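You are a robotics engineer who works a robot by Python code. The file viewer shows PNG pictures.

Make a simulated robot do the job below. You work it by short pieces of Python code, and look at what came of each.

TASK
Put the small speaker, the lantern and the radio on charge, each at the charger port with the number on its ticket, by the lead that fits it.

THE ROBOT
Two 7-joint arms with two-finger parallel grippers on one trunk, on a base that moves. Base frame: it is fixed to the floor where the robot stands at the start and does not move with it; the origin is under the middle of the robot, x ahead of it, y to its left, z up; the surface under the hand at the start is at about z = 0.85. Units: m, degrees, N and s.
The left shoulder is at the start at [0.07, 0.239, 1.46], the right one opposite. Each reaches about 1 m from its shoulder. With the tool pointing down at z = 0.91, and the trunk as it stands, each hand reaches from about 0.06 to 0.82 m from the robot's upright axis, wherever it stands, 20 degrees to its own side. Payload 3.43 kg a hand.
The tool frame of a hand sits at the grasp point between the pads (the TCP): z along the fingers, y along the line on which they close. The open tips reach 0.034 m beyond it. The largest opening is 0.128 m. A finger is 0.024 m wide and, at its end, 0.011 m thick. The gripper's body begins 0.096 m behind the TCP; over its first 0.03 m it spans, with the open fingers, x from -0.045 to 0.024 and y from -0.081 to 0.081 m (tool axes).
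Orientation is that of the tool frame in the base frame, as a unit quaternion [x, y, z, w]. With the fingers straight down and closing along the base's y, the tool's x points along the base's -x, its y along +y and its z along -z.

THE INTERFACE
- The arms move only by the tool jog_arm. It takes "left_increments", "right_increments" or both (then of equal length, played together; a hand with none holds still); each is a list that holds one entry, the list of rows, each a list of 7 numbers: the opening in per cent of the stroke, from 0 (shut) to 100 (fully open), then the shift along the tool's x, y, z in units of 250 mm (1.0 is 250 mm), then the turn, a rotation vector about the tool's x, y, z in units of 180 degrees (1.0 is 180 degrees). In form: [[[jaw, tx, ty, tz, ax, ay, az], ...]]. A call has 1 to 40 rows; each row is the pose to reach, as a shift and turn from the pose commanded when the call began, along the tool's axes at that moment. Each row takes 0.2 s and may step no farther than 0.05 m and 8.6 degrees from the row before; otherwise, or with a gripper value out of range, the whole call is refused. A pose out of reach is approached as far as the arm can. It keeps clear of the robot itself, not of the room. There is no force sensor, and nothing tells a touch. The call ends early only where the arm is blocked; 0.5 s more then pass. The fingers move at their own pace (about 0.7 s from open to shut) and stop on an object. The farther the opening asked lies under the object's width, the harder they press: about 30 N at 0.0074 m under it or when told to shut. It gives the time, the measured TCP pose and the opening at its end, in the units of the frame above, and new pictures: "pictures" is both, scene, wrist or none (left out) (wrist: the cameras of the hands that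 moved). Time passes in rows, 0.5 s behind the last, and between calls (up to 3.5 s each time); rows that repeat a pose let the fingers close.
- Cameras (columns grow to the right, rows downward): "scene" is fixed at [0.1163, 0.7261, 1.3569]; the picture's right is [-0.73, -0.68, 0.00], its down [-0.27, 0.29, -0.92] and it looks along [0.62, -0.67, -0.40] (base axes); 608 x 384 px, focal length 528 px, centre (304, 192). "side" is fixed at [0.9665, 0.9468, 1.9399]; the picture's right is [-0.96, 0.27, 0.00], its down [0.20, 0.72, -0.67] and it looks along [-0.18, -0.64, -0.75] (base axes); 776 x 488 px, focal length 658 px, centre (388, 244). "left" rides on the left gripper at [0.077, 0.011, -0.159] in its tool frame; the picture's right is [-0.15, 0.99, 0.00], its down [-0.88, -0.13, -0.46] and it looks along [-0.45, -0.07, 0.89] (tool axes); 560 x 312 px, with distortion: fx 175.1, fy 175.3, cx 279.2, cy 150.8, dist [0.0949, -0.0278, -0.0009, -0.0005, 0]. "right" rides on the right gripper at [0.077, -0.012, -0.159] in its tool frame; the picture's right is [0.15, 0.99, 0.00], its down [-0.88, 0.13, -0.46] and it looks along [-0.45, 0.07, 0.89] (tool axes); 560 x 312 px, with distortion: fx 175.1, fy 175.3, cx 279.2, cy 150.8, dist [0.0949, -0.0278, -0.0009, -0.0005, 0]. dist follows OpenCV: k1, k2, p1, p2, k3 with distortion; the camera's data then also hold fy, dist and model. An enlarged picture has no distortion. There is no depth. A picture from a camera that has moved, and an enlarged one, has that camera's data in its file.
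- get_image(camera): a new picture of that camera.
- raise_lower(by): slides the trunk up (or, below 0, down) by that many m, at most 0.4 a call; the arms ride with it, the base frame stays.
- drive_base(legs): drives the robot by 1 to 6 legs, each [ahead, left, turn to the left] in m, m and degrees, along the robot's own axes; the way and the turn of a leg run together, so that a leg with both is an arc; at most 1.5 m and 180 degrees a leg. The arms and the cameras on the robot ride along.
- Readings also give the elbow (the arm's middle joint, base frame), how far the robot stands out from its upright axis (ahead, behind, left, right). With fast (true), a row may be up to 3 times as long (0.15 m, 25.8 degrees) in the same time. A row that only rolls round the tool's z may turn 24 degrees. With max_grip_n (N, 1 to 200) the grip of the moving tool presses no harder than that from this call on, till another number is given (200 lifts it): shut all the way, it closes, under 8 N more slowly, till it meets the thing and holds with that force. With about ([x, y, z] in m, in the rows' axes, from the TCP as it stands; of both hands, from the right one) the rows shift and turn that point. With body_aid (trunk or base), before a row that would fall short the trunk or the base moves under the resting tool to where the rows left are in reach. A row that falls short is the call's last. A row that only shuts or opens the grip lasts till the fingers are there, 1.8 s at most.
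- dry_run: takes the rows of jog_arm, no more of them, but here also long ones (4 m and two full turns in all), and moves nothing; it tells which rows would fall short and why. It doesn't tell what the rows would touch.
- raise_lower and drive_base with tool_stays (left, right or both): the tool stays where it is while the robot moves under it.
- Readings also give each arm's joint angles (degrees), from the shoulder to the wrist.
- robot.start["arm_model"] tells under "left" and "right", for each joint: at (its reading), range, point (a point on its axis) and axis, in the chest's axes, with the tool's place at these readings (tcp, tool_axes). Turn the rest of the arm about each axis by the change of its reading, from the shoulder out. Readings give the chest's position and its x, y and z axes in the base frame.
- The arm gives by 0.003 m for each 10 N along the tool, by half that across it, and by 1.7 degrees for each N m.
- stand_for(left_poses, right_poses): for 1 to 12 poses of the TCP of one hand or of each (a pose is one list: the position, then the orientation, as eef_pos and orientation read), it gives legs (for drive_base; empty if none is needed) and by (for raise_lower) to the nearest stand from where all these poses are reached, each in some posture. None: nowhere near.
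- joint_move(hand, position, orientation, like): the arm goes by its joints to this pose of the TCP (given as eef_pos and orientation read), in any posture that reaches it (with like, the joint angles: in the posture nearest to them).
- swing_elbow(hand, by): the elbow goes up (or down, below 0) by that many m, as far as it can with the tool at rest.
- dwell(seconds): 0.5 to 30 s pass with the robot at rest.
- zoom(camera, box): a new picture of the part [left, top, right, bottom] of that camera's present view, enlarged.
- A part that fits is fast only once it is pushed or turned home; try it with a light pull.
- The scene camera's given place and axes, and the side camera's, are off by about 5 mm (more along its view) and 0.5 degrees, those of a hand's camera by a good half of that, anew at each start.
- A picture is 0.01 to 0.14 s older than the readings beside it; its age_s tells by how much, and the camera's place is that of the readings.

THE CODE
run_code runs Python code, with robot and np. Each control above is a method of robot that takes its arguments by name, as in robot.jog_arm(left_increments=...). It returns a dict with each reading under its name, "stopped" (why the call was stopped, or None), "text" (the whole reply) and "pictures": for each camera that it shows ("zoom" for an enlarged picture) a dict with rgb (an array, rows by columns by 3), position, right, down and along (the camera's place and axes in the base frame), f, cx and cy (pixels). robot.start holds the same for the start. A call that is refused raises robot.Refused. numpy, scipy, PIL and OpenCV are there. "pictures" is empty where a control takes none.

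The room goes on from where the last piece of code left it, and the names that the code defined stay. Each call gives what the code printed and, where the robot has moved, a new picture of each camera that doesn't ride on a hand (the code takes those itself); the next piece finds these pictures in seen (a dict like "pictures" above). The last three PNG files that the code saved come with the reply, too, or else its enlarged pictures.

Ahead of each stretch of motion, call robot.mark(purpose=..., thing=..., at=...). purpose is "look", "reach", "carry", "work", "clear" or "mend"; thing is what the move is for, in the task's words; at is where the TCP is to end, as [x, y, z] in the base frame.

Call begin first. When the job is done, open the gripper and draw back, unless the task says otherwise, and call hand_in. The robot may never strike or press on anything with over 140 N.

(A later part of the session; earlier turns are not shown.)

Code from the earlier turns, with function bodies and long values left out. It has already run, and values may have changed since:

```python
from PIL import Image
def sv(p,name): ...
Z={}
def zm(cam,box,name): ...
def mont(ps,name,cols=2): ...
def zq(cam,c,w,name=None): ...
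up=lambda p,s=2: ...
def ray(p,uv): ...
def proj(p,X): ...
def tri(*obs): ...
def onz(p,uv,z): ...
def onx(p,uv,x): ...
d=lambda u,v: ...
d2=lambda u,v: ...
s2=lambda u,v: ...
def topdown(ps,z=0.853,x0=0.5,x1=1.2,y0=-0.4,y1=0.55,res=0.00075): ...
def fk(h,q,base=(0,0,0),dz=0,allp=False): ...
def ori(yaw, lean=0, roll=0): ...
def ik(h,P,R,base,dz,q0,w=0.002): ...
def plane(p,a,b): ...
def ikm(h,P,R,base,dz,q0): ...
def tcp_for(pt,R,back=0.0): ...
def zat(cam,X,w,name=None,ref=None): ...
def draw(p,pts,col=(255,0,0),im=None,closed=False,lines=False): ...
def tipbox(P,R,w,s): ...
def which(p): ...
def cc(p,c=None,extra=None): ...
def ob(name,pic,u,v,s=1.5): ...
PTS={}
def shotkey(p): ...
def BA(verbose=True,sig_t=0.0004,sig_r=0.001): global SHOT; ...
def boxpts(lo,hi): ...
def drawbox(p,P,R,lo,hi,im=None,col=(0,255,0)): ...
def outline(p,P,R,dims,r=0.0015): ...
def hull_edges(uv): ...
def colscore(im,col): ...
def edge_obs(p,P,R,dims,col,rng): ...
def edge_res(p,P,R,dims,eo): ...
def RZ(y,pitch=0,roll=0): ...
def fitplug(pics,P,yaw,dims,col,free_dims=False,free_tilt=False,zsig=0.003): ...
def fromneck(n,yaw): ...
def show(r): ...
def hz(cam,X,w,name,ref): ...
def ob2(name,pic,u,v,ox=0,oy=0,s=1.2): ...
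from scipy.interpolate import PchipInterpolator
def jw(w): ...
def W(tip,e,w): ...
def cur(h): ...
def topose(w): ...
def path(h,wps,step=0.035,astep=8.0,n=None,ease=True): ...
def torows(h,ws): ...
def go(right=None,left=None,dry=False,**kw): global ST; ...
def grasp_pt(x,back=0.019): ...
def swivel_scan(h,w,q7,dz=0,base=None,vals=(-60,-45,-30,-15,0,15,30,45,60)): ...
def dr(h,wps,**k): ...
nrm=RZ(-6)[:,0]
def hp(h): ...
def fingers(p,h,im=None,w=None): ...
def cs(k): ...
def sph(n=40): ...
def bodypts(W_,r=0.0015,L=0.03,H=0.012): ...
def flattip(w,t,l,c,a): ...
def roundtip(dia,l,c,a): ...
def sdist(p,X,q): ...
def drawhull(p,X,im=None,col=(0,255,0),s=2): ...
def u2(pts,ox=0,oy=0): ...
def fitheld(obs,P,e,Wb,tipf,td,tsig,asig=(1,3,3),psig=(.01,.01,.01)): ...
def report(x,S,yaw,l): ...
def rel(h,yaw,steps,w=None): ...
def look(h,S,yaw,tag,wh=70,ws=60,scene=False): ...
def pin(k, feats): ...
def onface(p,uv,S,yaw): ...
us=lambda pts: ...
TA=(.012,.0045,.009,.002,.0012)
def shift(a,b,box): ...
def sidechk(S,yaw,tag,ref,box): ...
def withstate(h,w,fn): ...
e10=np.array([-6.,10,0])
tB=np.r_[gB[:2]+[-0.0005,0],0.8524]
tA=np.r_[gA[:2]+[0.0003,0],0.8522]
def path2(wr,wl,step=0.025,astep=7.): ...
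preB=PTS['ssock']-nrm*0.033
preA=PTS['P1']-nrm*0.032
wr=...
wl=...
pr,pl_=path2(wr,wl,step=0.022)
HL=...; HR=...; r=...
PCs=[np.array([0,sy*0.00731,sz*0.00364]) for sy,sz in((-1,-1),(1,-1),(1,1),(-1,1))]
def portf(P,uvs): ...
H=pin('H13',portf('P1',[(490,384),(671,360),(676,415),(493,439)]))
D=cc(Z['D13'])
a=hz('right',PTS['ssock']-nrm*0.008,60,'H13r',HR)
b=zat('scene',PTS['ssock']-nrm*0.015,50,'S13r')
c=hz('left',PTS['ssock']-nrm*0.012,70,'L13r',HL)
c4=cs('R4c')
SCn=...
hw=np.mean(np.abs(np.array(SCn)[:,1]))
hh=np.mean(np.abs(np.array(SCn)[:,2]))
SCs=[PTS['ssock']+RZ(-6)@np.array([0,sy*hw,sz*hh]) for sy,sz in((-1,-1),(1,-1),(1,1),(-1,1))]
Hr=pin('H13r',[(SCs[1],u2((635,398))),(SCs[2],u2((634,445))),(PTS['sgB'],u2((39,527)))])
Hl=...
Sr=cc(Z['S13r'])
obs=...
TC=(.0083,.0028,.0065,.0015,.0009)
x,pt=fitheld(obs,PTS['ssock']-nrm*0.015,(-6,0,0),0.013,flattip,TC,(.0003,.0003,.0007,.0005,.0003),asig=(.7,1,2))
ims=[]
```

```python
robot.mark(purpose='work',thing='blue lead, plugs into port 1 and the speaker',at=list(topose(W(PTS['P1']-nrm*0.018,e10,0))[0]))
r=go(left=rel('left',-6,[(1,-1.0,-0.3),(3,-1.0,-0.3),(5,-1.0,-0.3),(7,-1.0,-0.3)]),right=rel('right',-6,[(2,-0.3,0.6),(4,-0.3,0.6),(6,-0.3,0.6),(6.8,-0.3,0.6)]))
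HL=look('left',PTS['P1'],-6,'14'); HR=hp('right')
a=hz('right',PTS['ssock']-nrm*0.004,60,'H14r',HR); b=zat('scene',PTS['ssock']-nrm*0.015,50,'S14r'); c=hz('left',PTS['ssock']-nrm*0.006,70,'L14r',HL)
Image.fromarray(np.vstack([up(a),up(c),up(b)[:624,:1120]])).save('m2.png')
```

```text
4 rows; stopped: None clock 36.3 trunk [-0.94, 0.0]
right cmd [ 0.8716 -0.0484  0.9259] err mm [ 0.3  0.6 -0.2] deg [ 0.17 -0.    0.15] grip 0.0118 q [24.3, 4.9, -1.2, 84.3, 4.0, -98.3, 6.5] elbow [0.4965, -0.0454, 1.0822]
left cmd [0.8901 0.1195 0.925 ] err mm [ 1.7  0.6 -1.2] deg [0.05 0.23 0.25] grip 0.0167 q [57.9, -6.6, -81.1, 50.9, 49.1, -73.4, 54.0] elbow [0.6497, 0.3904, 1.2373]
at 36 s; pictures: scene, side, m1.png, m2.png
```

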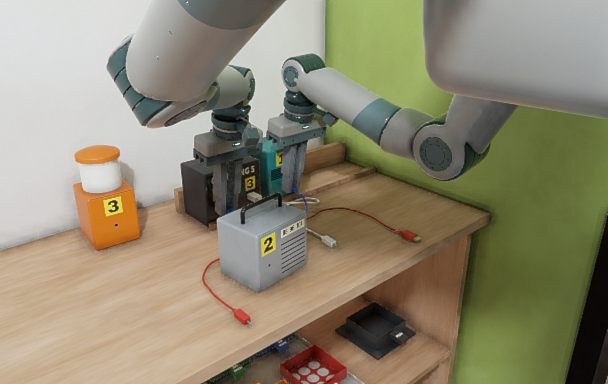

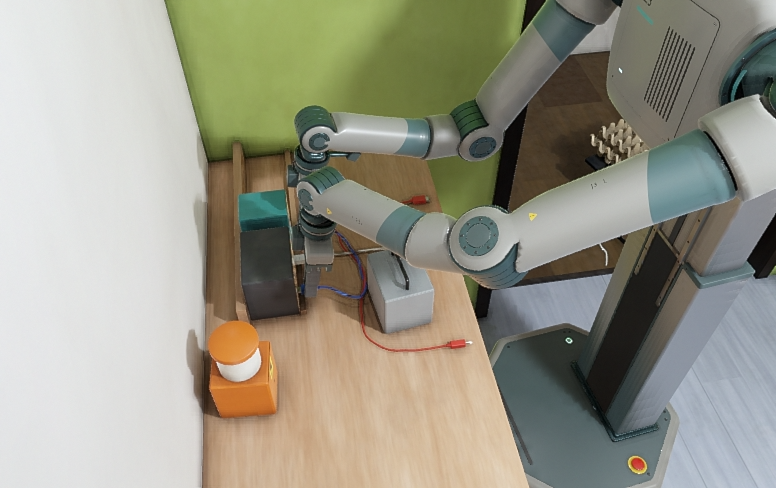

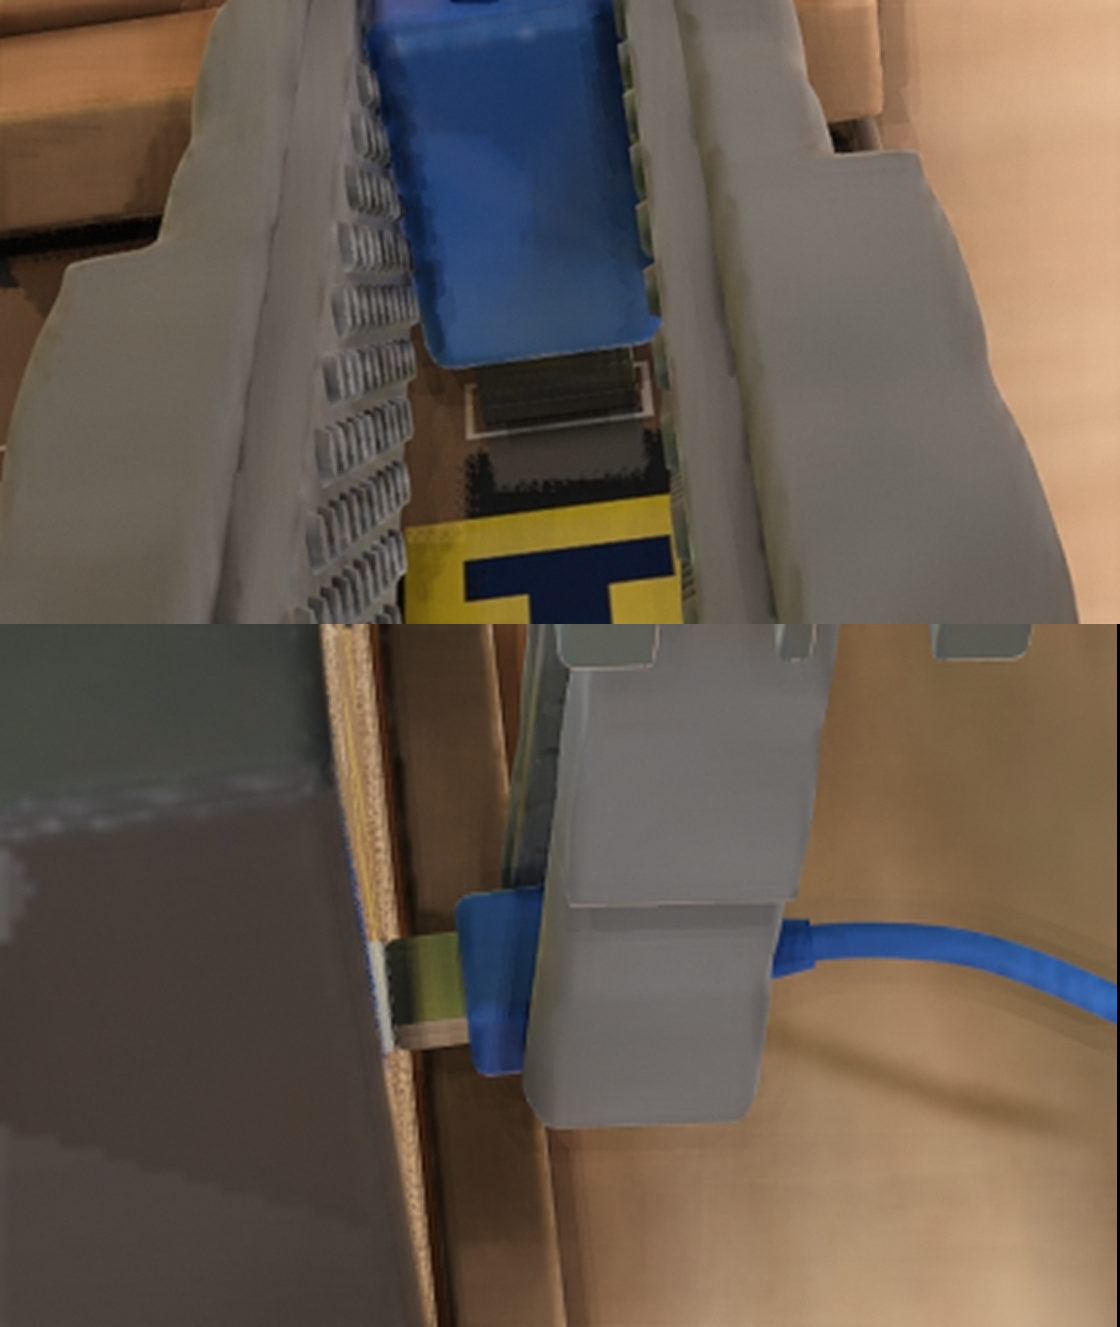

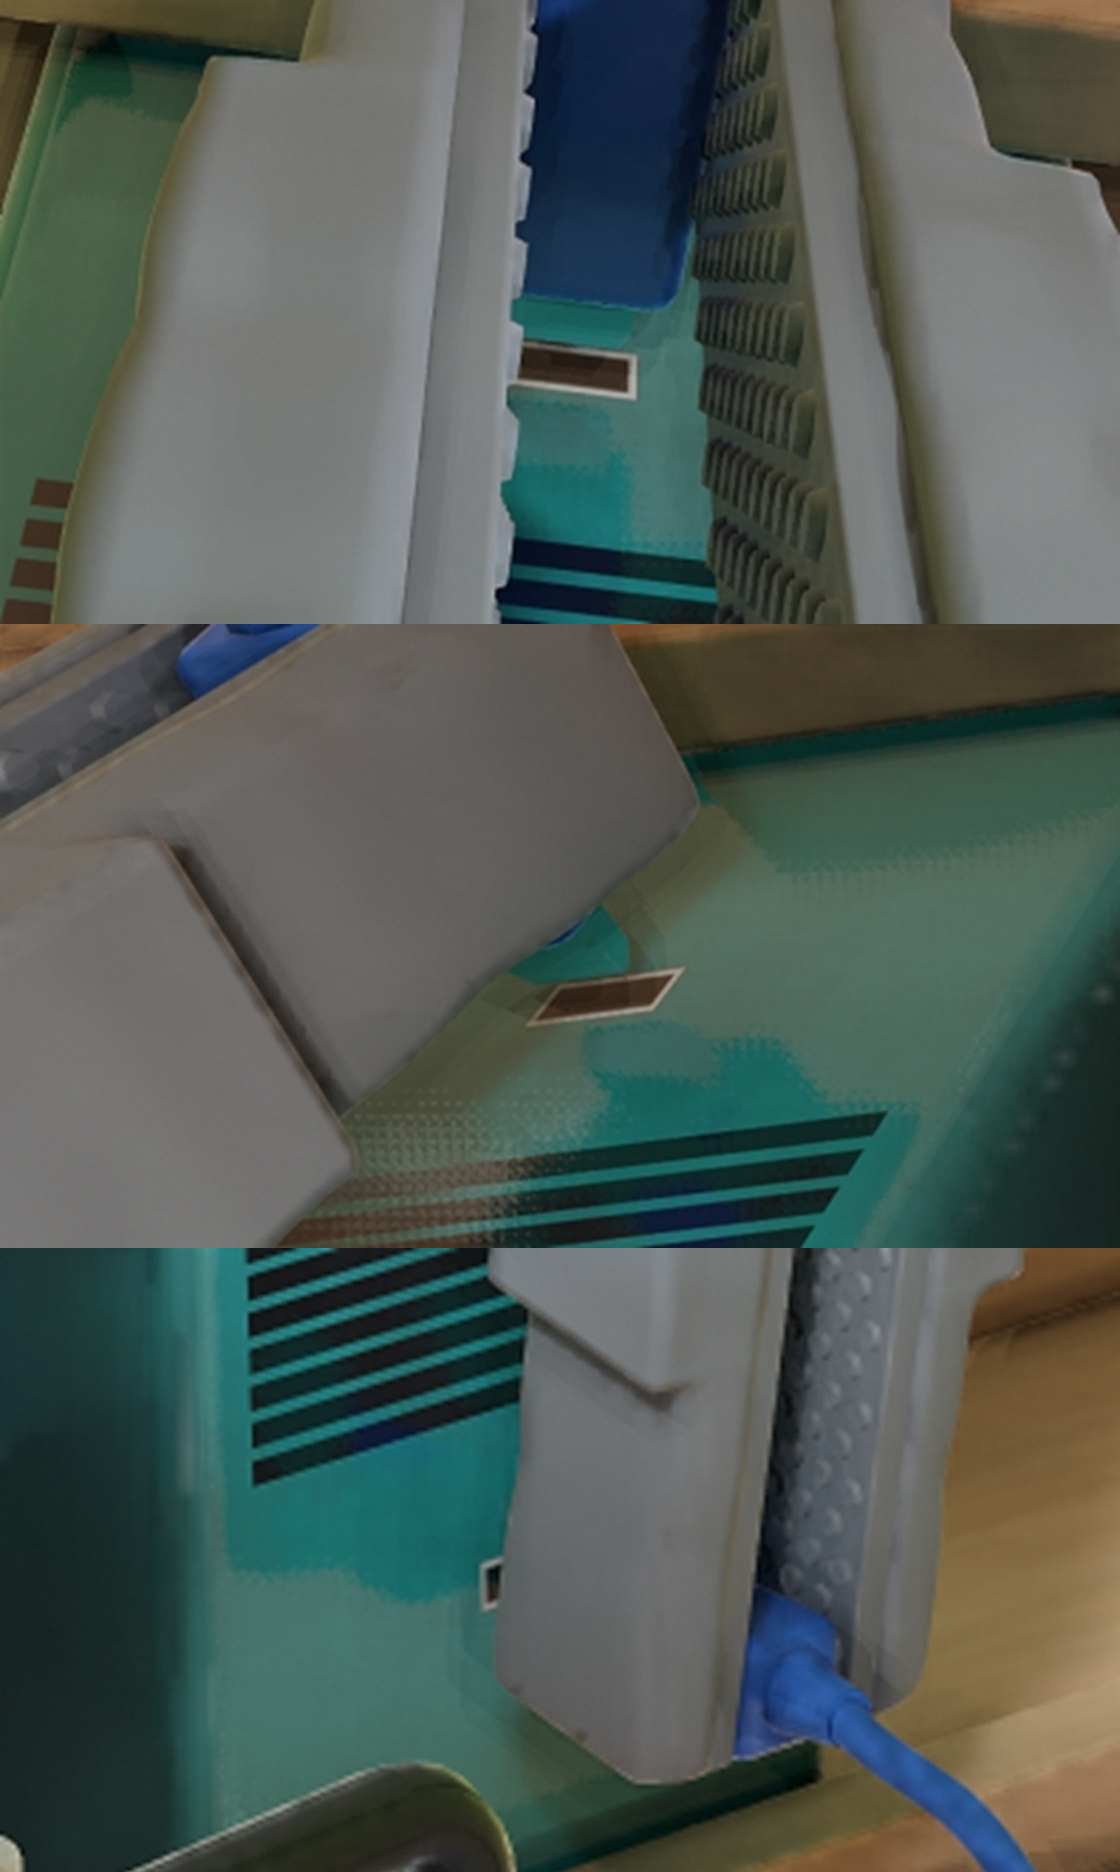

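```python
Hr=pin('H14r',[(SCs[1],u2((637,353))),(SCs[2],u2((637,401))),(PTS['sgB'],u2((36,479)))])
Hl=pin('L14r',[(X,u2(uv,oy=624)) for X,uv in zip(SCs,[(561,984),(685,966),(655,1010),(526,1027)])]+[(PTS['sgBL'],u2((888,1110),oy=624))])
Sr=cc(Z['S14r'])
d_,s=shift(Z['S13r'],Z['S14r'],(395,190,445,270)); print(d_*2,s)
sp=np.array([(810,1143),(865,1168),(878,1190),(880,1215),(790,1312),(840,1293)])+d_*2
obs=[(Hr,'b',u2([(543,297),(658,308),(683,262),(691,227)])),(Hr,'t',u2([(638,315),(631,334),(543,339),(613,347)])),
(Sr,'b',u2(sp,oy=768)),(Hl,'t',u2([(548,985),(618,977),(626,943),(610,918),(523,978)],oy=624))]
x,pt=fitheld(obs,PTS['ssock']-nrm*0.009,(-6,0,0),0.013,flattip,TC,(.0003,.0003,.0007,.0005,.0003),asig=(.7,1,2))
report(x,PTS['ssock'],-6,x[8])
```

```text
pin [ 0.1 -0.2 -0.7 -0.   0.1 -0.2] res [ 0.3  1.2 -0.4 -1.2  0.1 -0. ]
pin [-0.6  0.5  0.3 -1.5  0.1 -0.7] res [-1.2  0.4  1.   1.   0.3 -0.5 -0.4 -0.5  0.4 -0.4]
[-40.3532 -36.0379] 0.77
front [ 0.8938 -0.0504  0.8955] ypr [-6.8  0.5  1.4] tip [8.48 2.72 7.01 2.17 0.97] sd mm [0.18 0.11 0.14] sd deg [0.4 0.4 1. ]
res mm [-0.04 -0.43 -0.12 -0.09  0.26  0.07 -0.06 -0.09 -0.11 -0.12 -0.15  0.05 -0.04 -0.38  0.16  0.09 -0.05 -0.07 -0.06]
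tip rel socket (along,left,up) mm [-2.81  0.    0.59] front [-9.82  0.1   0.66]
at 36 s; pictures: none, as the robot has not moved
```

```python
r=go(left=rel('left',-6,[(2.5,0.1,0),(5,0.1,0),(7.5,0.1,0),(9.3,0.1,0)]),right=rel('right',-6,[(1,0,-0.5),(3,0,-0.5),(5,0,-0.5),(6.3,0,-0.5)]))
HL=look('left',PTS['P1'],-6,'15'); HR=hp('right')
a=hz('right',PTS['ssock']-nrm*0.004,60,'H15r',HR); b=zat('scene',PTS['ssock']-nrm*0.015,50,'S15r'); c=hz('left',PTS['ssock']-nrm*0.006,70,'L15r',HL)
Image.fromarray(np.vstack([up(a),up(c),up(b)[:624,:1120]])).save('m2.png')
print(shift(Z['D14'],Z['D15'],(540,200,600,250)))
```

```text
4 rows; stopped: None clock 37.7 trunk [-0.94, 0.0]
right cmd [ 0.8779 -0.0491  0.9254] err mm [-2.2  0.9 -0.6] deg [0.05 0.   0.14] grip 0.0118 q [25.2, 4.9, -1.2, 82.6, 4.1, -97.8, 6.4] elbow [0.5021, -0.0441, 1.0845]
left cmd [0.8993 0.1186 0.925 ] err mm [-2.6  1.3 -0.7] deg [0.2  0.57 0.14] grip 0.0167 q [58.3, -8.0, -80.5, 47.1, 49.9, -72.5, 51.7] elbow [0.6486, 0.3758, 1.2442]
(array([-42.8373,   4.9661], dtype=float32), 0.98)
at 38 s; pictures: scene, side, m1.png, m2.png
```

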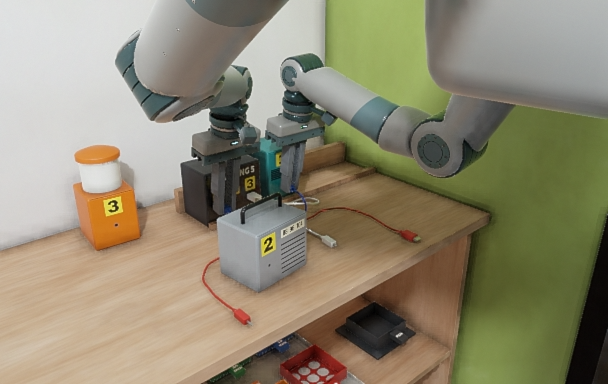

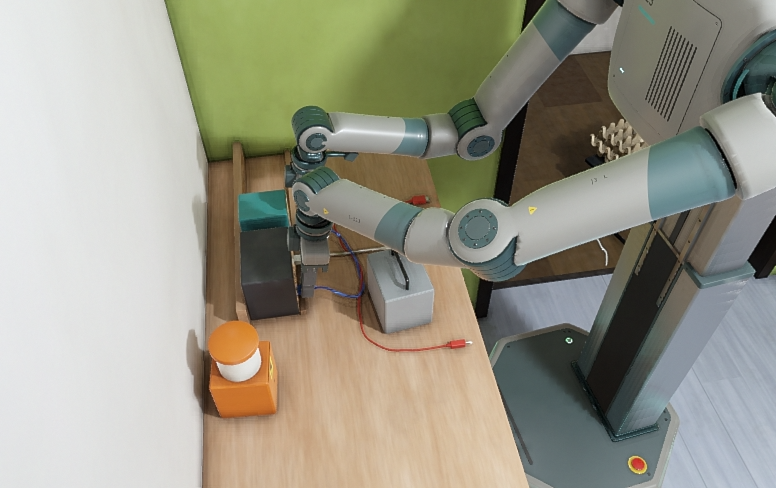

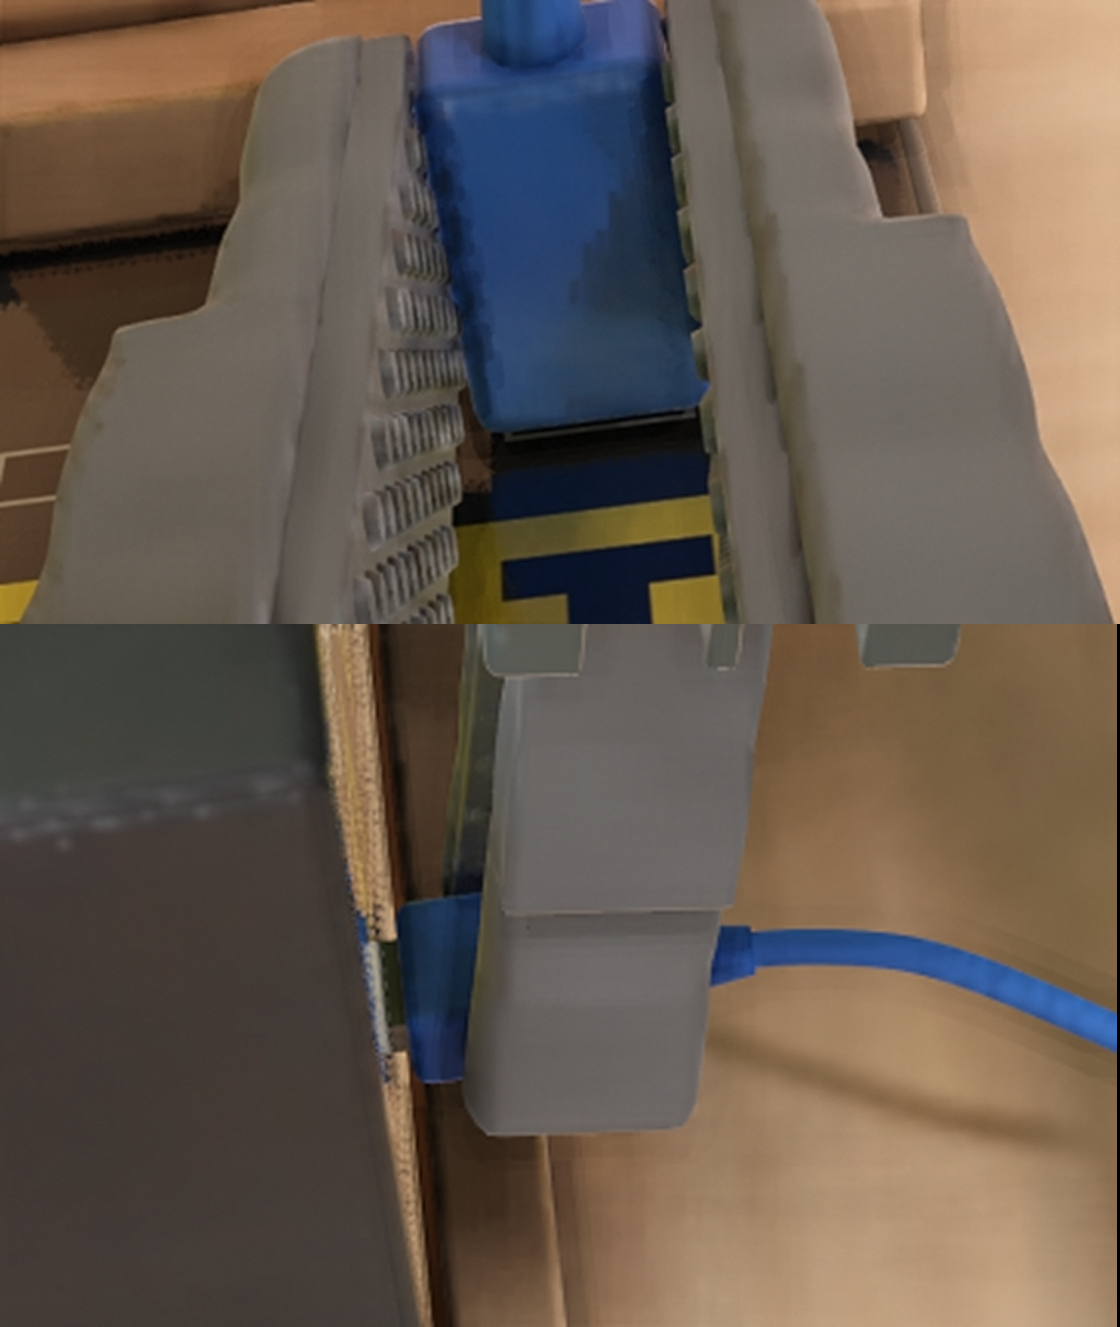

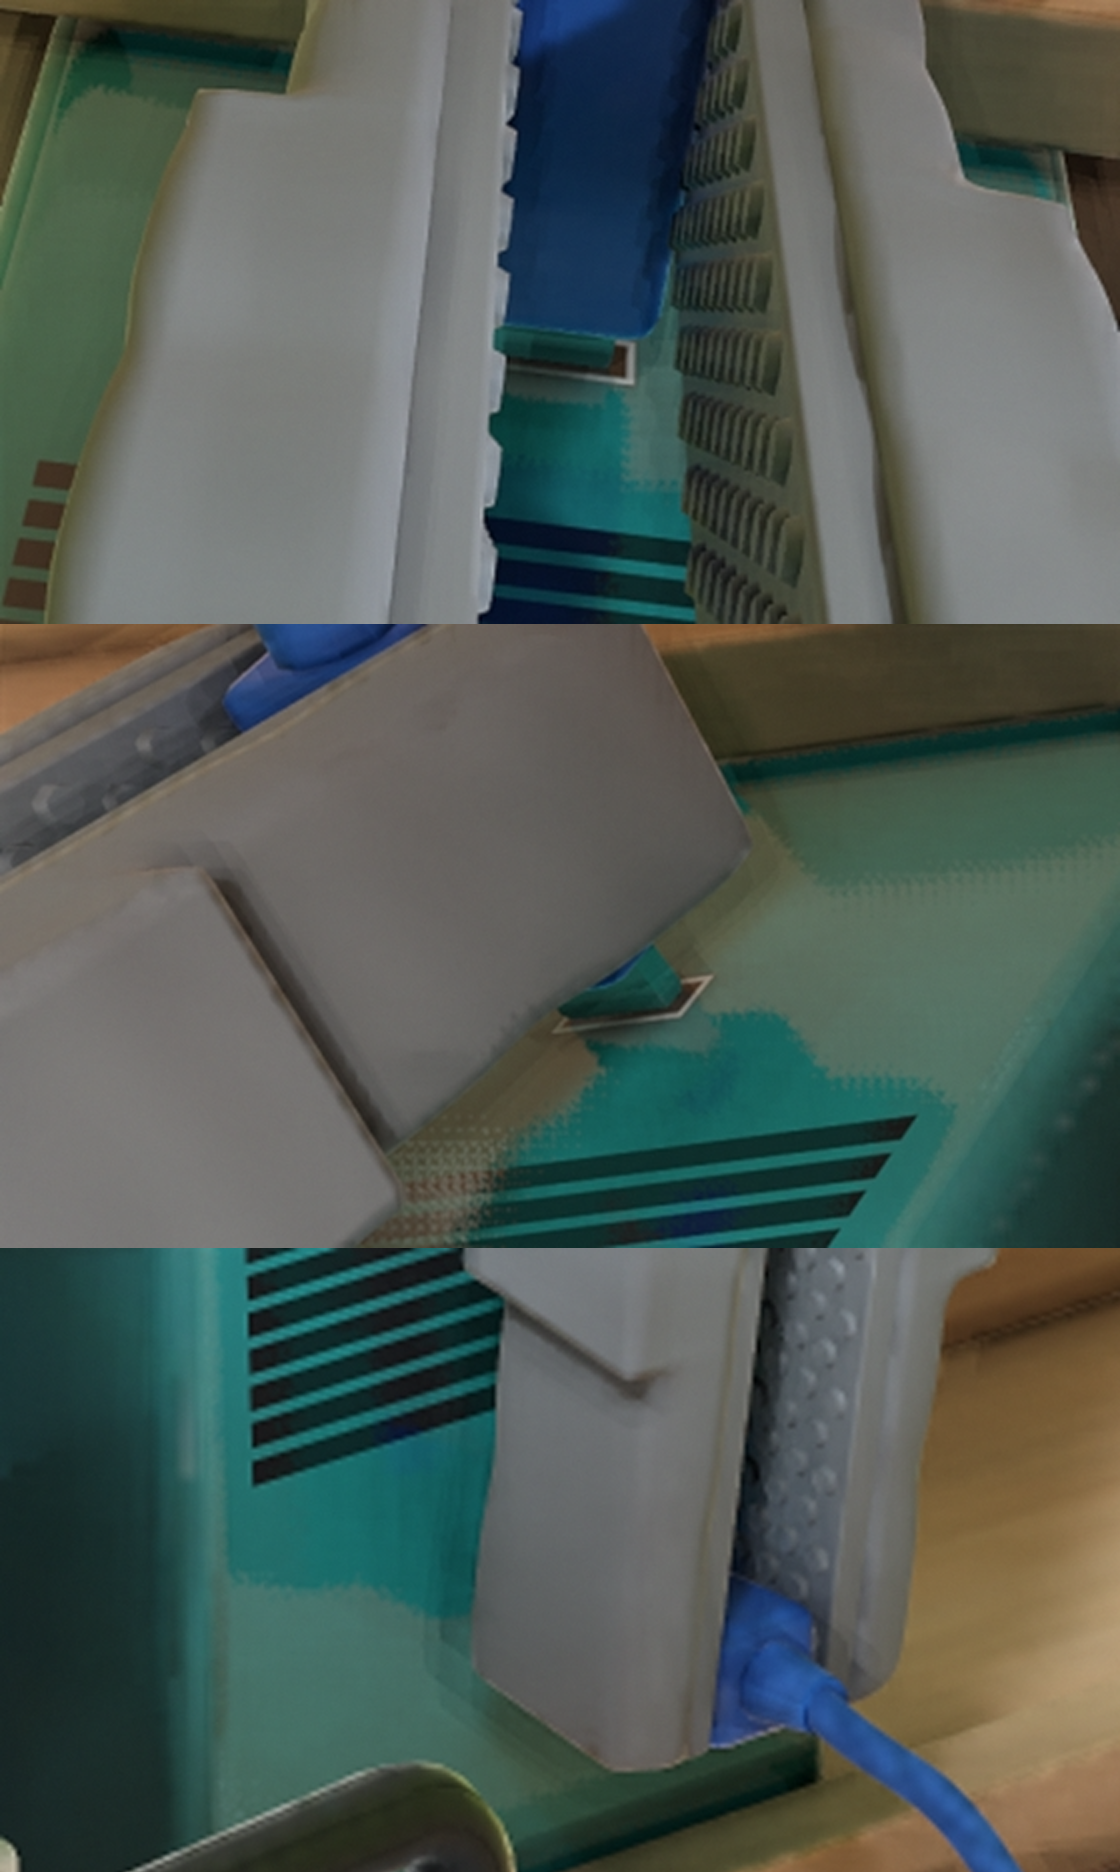

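```python
r=go(left=rel('left',-6,[(0.8,0,0),(1.6,0,0),(2.4,0,0),(3.2,0,0)]),right=rel('right',-6,[(2,0.2,0),(4,0.2,0),(6,0.2,0),(7.5,0.2,0)]))
HL=look('left',PTS['P1'],-6,'16'); HR=hp('right')
a=hz('right',PTS['ssock']-nrm*0.004,60,'H16r',HR); b=zat('scene',PTS['ssock']-nrm*0.015,50,'S16r'); c=hz('left',PTS['ssock']-nrm*0.006,70,'L16r',HL)
Image.fromarray(np.vstack([up(a),up(c),up(b)[:624,:1120]])).save('m2.png')
print(shift(Z['D15'],Z['D16'],(497,205,557,255)),shift(Z['S15r'],Z['S16r'],(360,175,420,250)))
```

```text
4 rows; stopped: None clock 38.9 trunk [-0.94, 0.0]
right cmd [ 0.8854 -0.0497  0.9254] err mm [-1.9 -0.1 -0.6] deg [0.07 0.35 0.13] grip 0.0118 q [26.3, 4.9, -1.2, 80.8, 4.1, -97.4, 6.3] elbow [0.5099, -0.0477, 1.0899]
left cmd [0.9025 0.1183 0.925 ] err mm [-2.1  2.3 -0.5] deg [0.21 0.8  0.14] grip 0.0167 q [58.5, -8.6, -80.3, 45.6, 50.2, -72.3, 50.8] elbow [0.6473, 0.3716, 1.2449]
(array([-14.9232,   1.6004], dtype=float32), 0.99) (array([-23.2146, -10.2133], dtype=float32), 0.88)
at 39 s; pictures: scene, side, m1.png, m2.png
```

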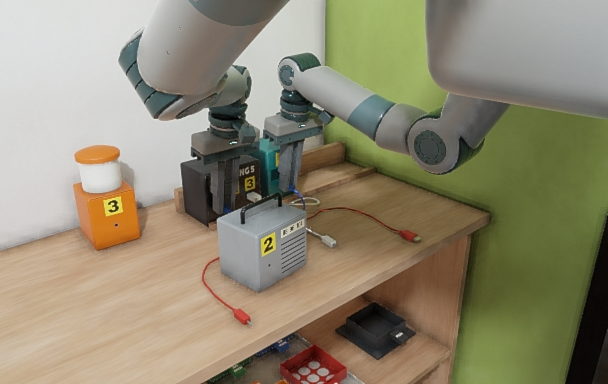

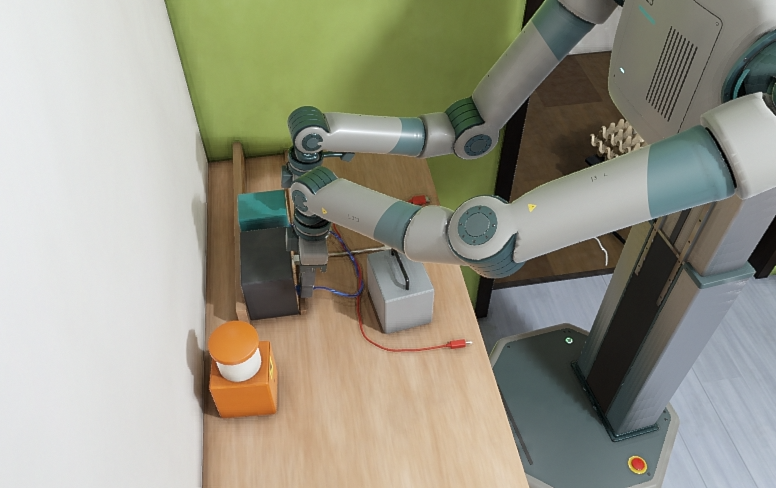

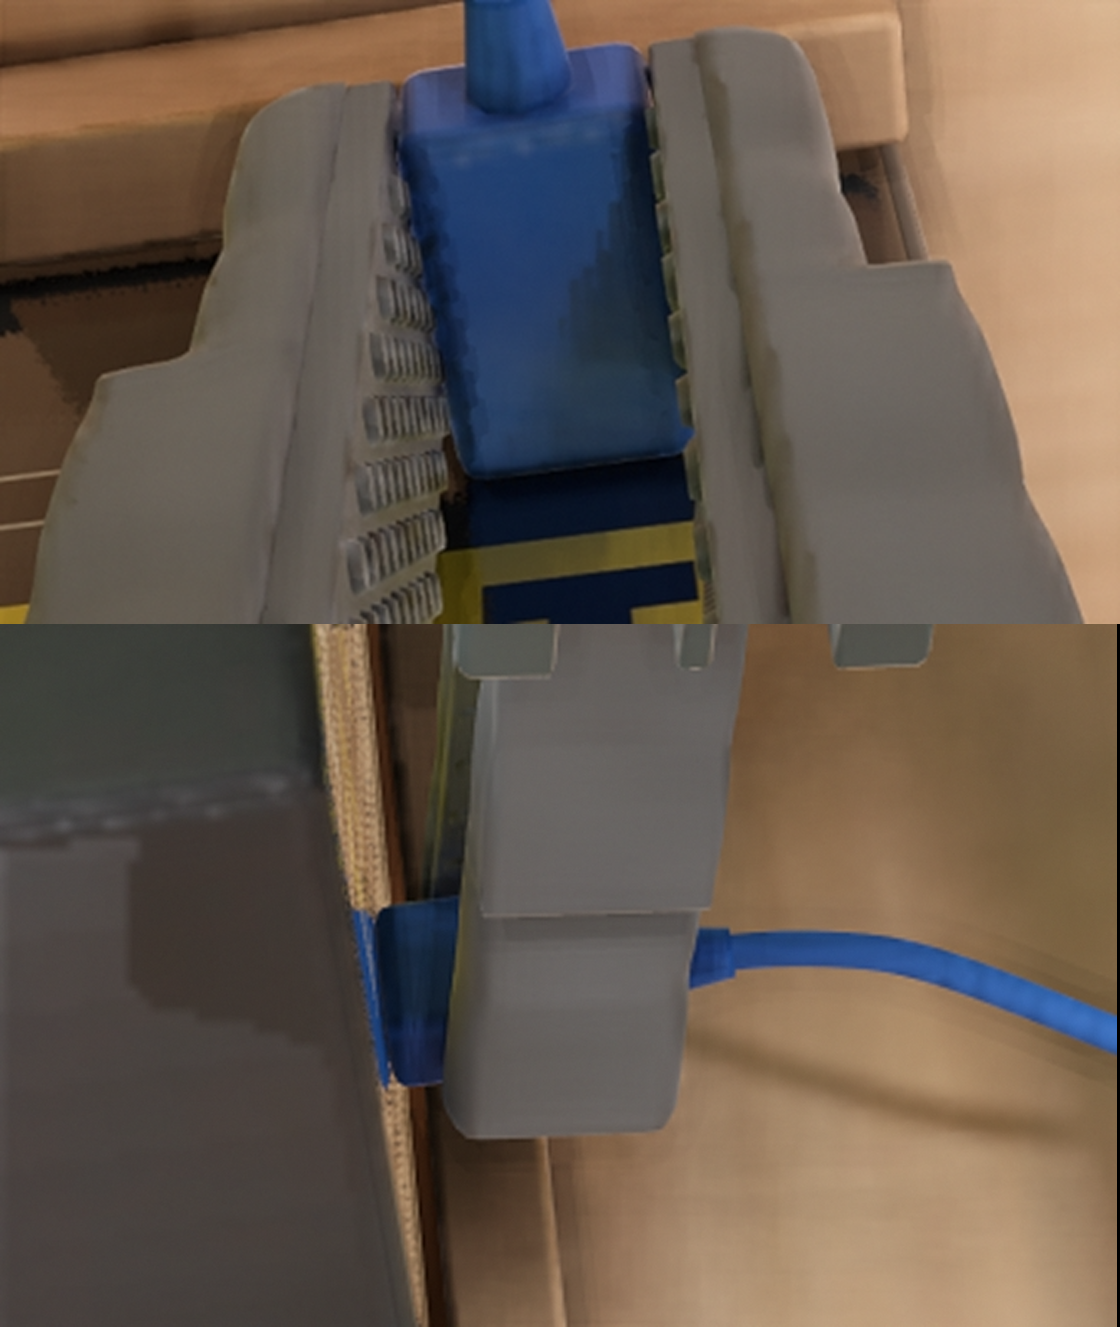

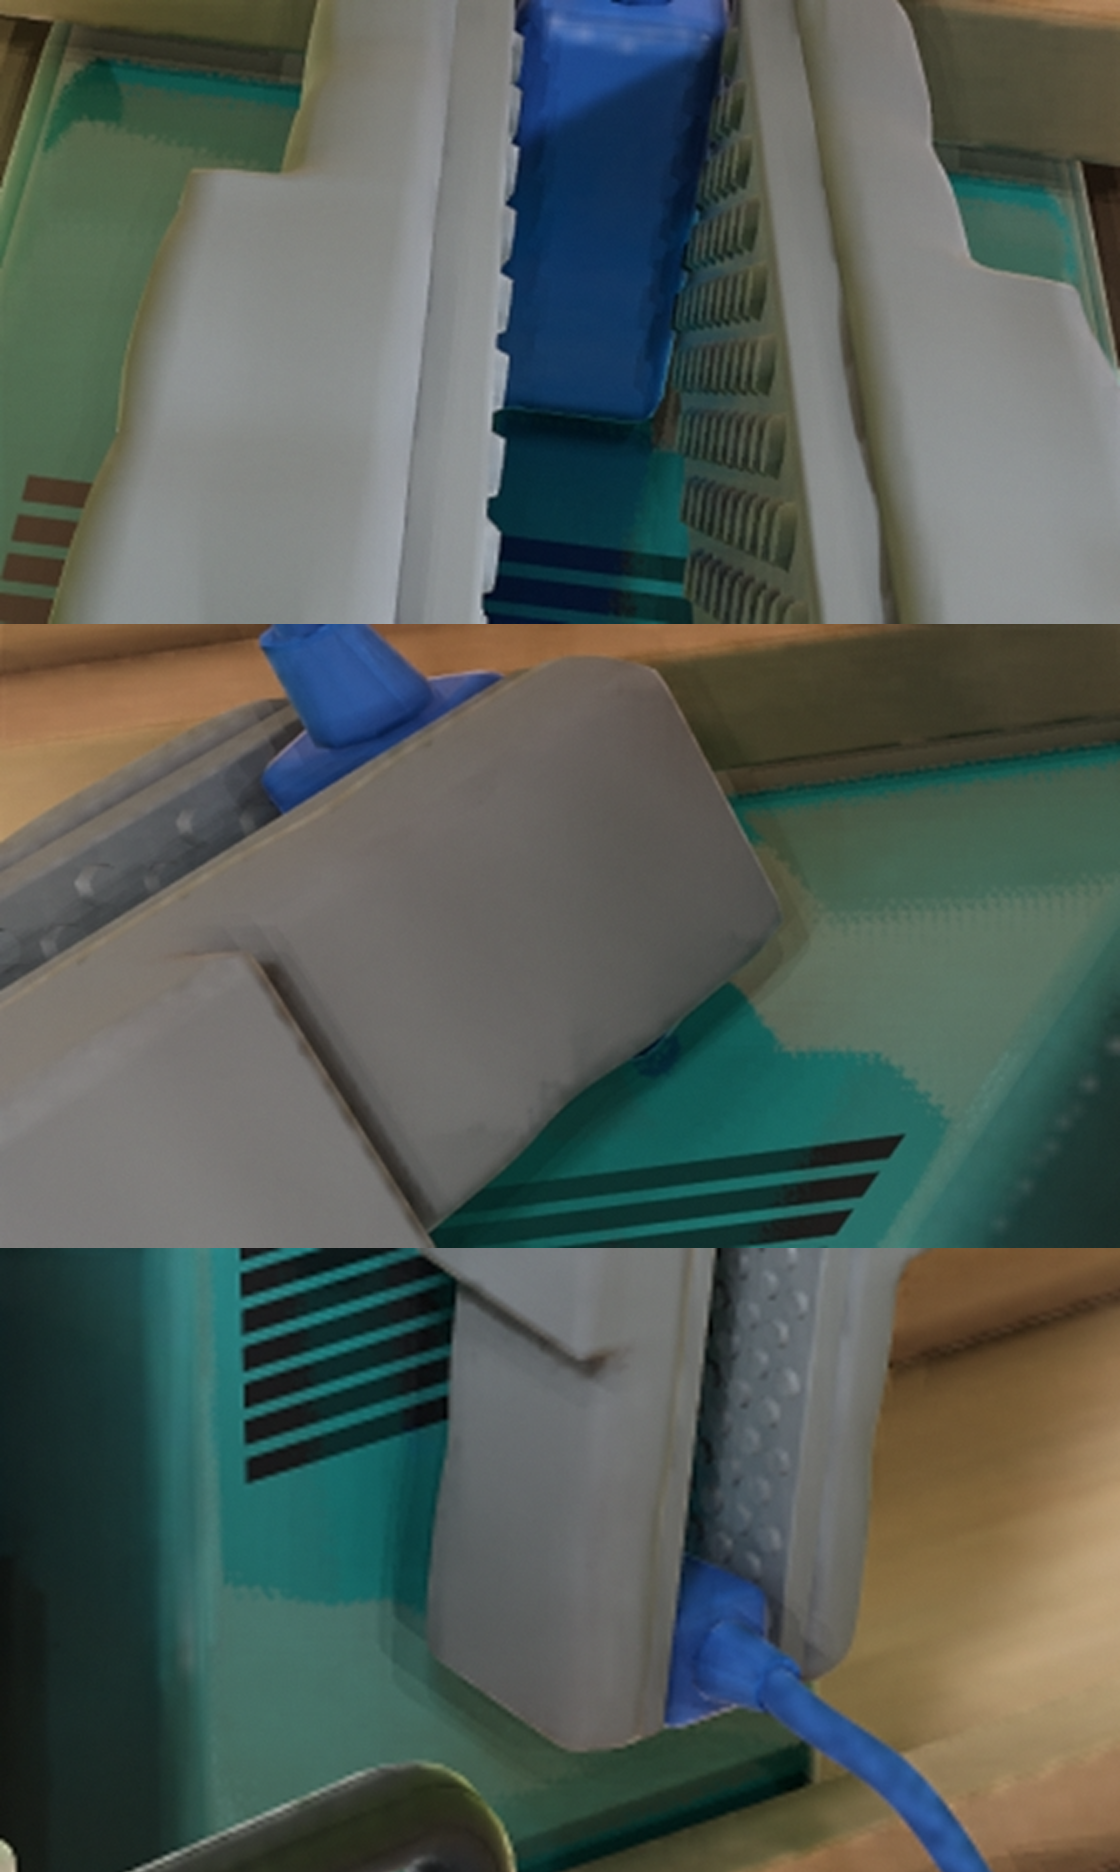

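```python
def spk(tag,ref):
    b=zat('scene',PTS['ssock']-nrm*0.015,50,tag); k=1.15/b['f']/0.66*1000
    print(tag,'plug',shift(Z[ref],b,(337,165,397,240))[0]*k,'speaker',shift(Z[ref],b,(105,60,175,135))[0]*k); return b
def p1(tag,ref):
    c=sidechk(PTS['P1'],-6,tag,ref,(482,205,542,255)); print('  charger',shift(Z[ref],c,(170,40,260,170))[0]*0.155); return c
r=go(left=rel('left',-6,[(1.2,0,0)]),right=rel('right',-6,[(1.8,0,0)]))
a=p1('D17','D16'); b=spk('S17r','S16r')
mont([a,b],'m1.png')
```

```text
1 rows; stopped: None clock 39.4 trunk [-0.94, 0.0]
right cmd [ 0.8871 -0.0499  0.9254] err mm [-3.3  0.1 -0.5] deg [0.08 0.46 0.13] grip 0.0118 q [26.5, 4.9, -1.3, 80.5, 4.2, -97.4, 6.3] elbow [0.5088, -0.0439, 1.0928]
left cmd [0.9037 0.1182 0.925 ] err mm [-3.3  2.4 -0.4] deg [0.22 0.92 0.15] grip 0.0167 q [58.5, -8.7, -80.3, 45.3, 50.3, -72.2, 50.6] elbow [0.6473, 0.3716, 1.2449]
D17 moved mm (right=out, down) [-0.01  0.  ] 1.0
  charger [-0.0033  0.0032]
S17r plug [-0.2618 -0.1331] speaker [-0.0021  0.0011]
at 39 s; pictures: scene, side, m1.png
```

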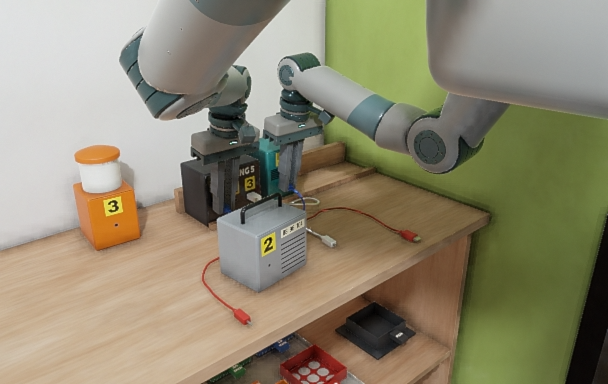

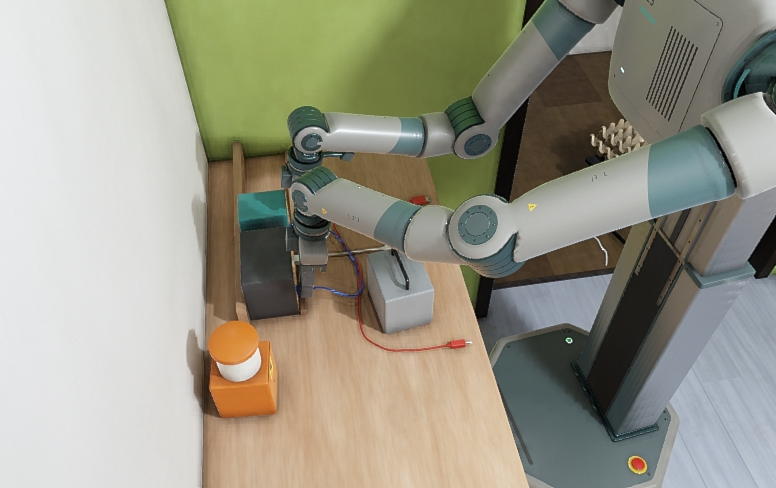

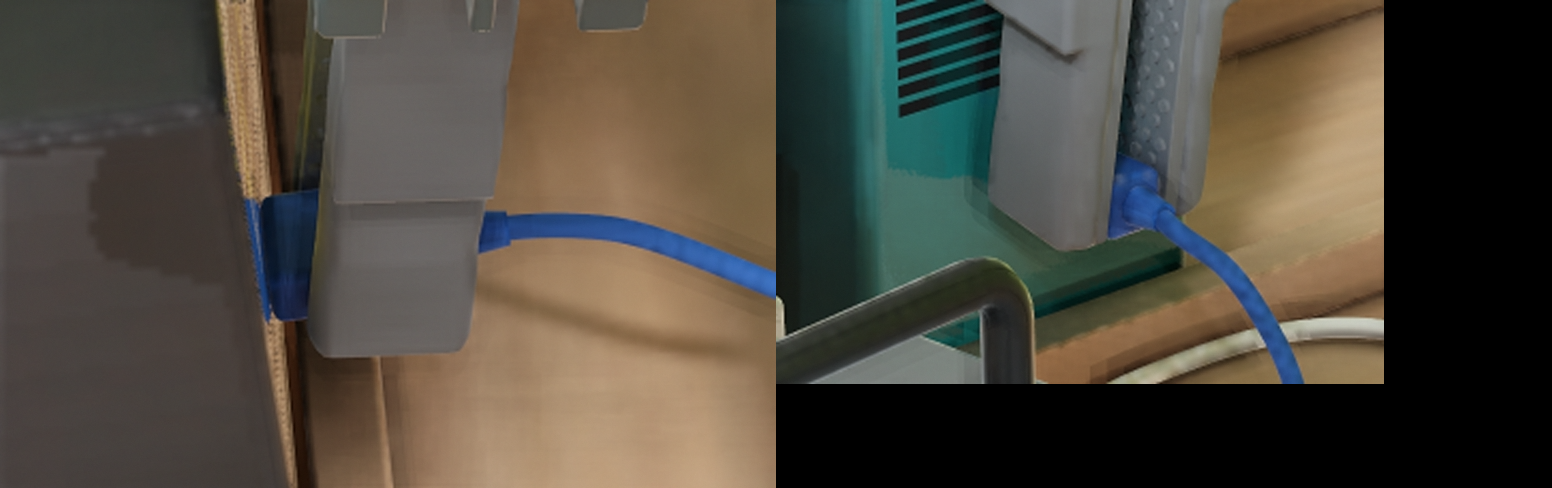

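```python
r=go(left=rel('left',-6,[(-4,0,0),(-7.4,0,0)]),right=rel('right',-6,[(-3,0,0),(-5.4,0,0)]))
a=p1('D18','D17'); b=spk('S18r','S17r')
HL=hp('left'); HR=hp('right')
c=hz('left',PTS['P3']-nrm*0.01,70,'tmpa',HL); e=hz('right',(0.82,0.02,0.86),330,'tmpb',HR)
mont([a,b,c,e],'m1.png')
a=hz('left',PTS['lsock']+[0,0,0.02],110,'L18la',HL); Image.fromarray(up(a)).save('m2.png')
```

```text
2 rows; stopped: None clock 40.3 trunk [-0.94, 0.0]
right cmd [ 0.8818 -0.0493  0.9254] err mm [ 1.8 -0.5 -0.7] deg [0.06 0.12 0.14] grip 0.0118 q [25.9, 4.9, -1.2, 81.7, 4.1, -97.4, 6.4] elbow [0.5078, -0.0424, 1.0905]
left cmd [0.8964 0.1189 0.925 ] err mm [ 3.5  1.9 -0.9] deg [ 0.07 -0.11 -0.09] grip 0.0167 q [58.1, -7.5, -80.6, 48.4, 49.0, -72.3, 52.4] elbow [0.6482, 0.3848, 1.2414]
D18 moved mm (right=out, down) [0.46 0.49] 0.96
  charger [0.0012 0.0105]
S18r plug [-0.0026  0.3392] speaker [-0.0012  0.0023]
at 40 s; pictures: scene, side, m1.png, m2.png
```

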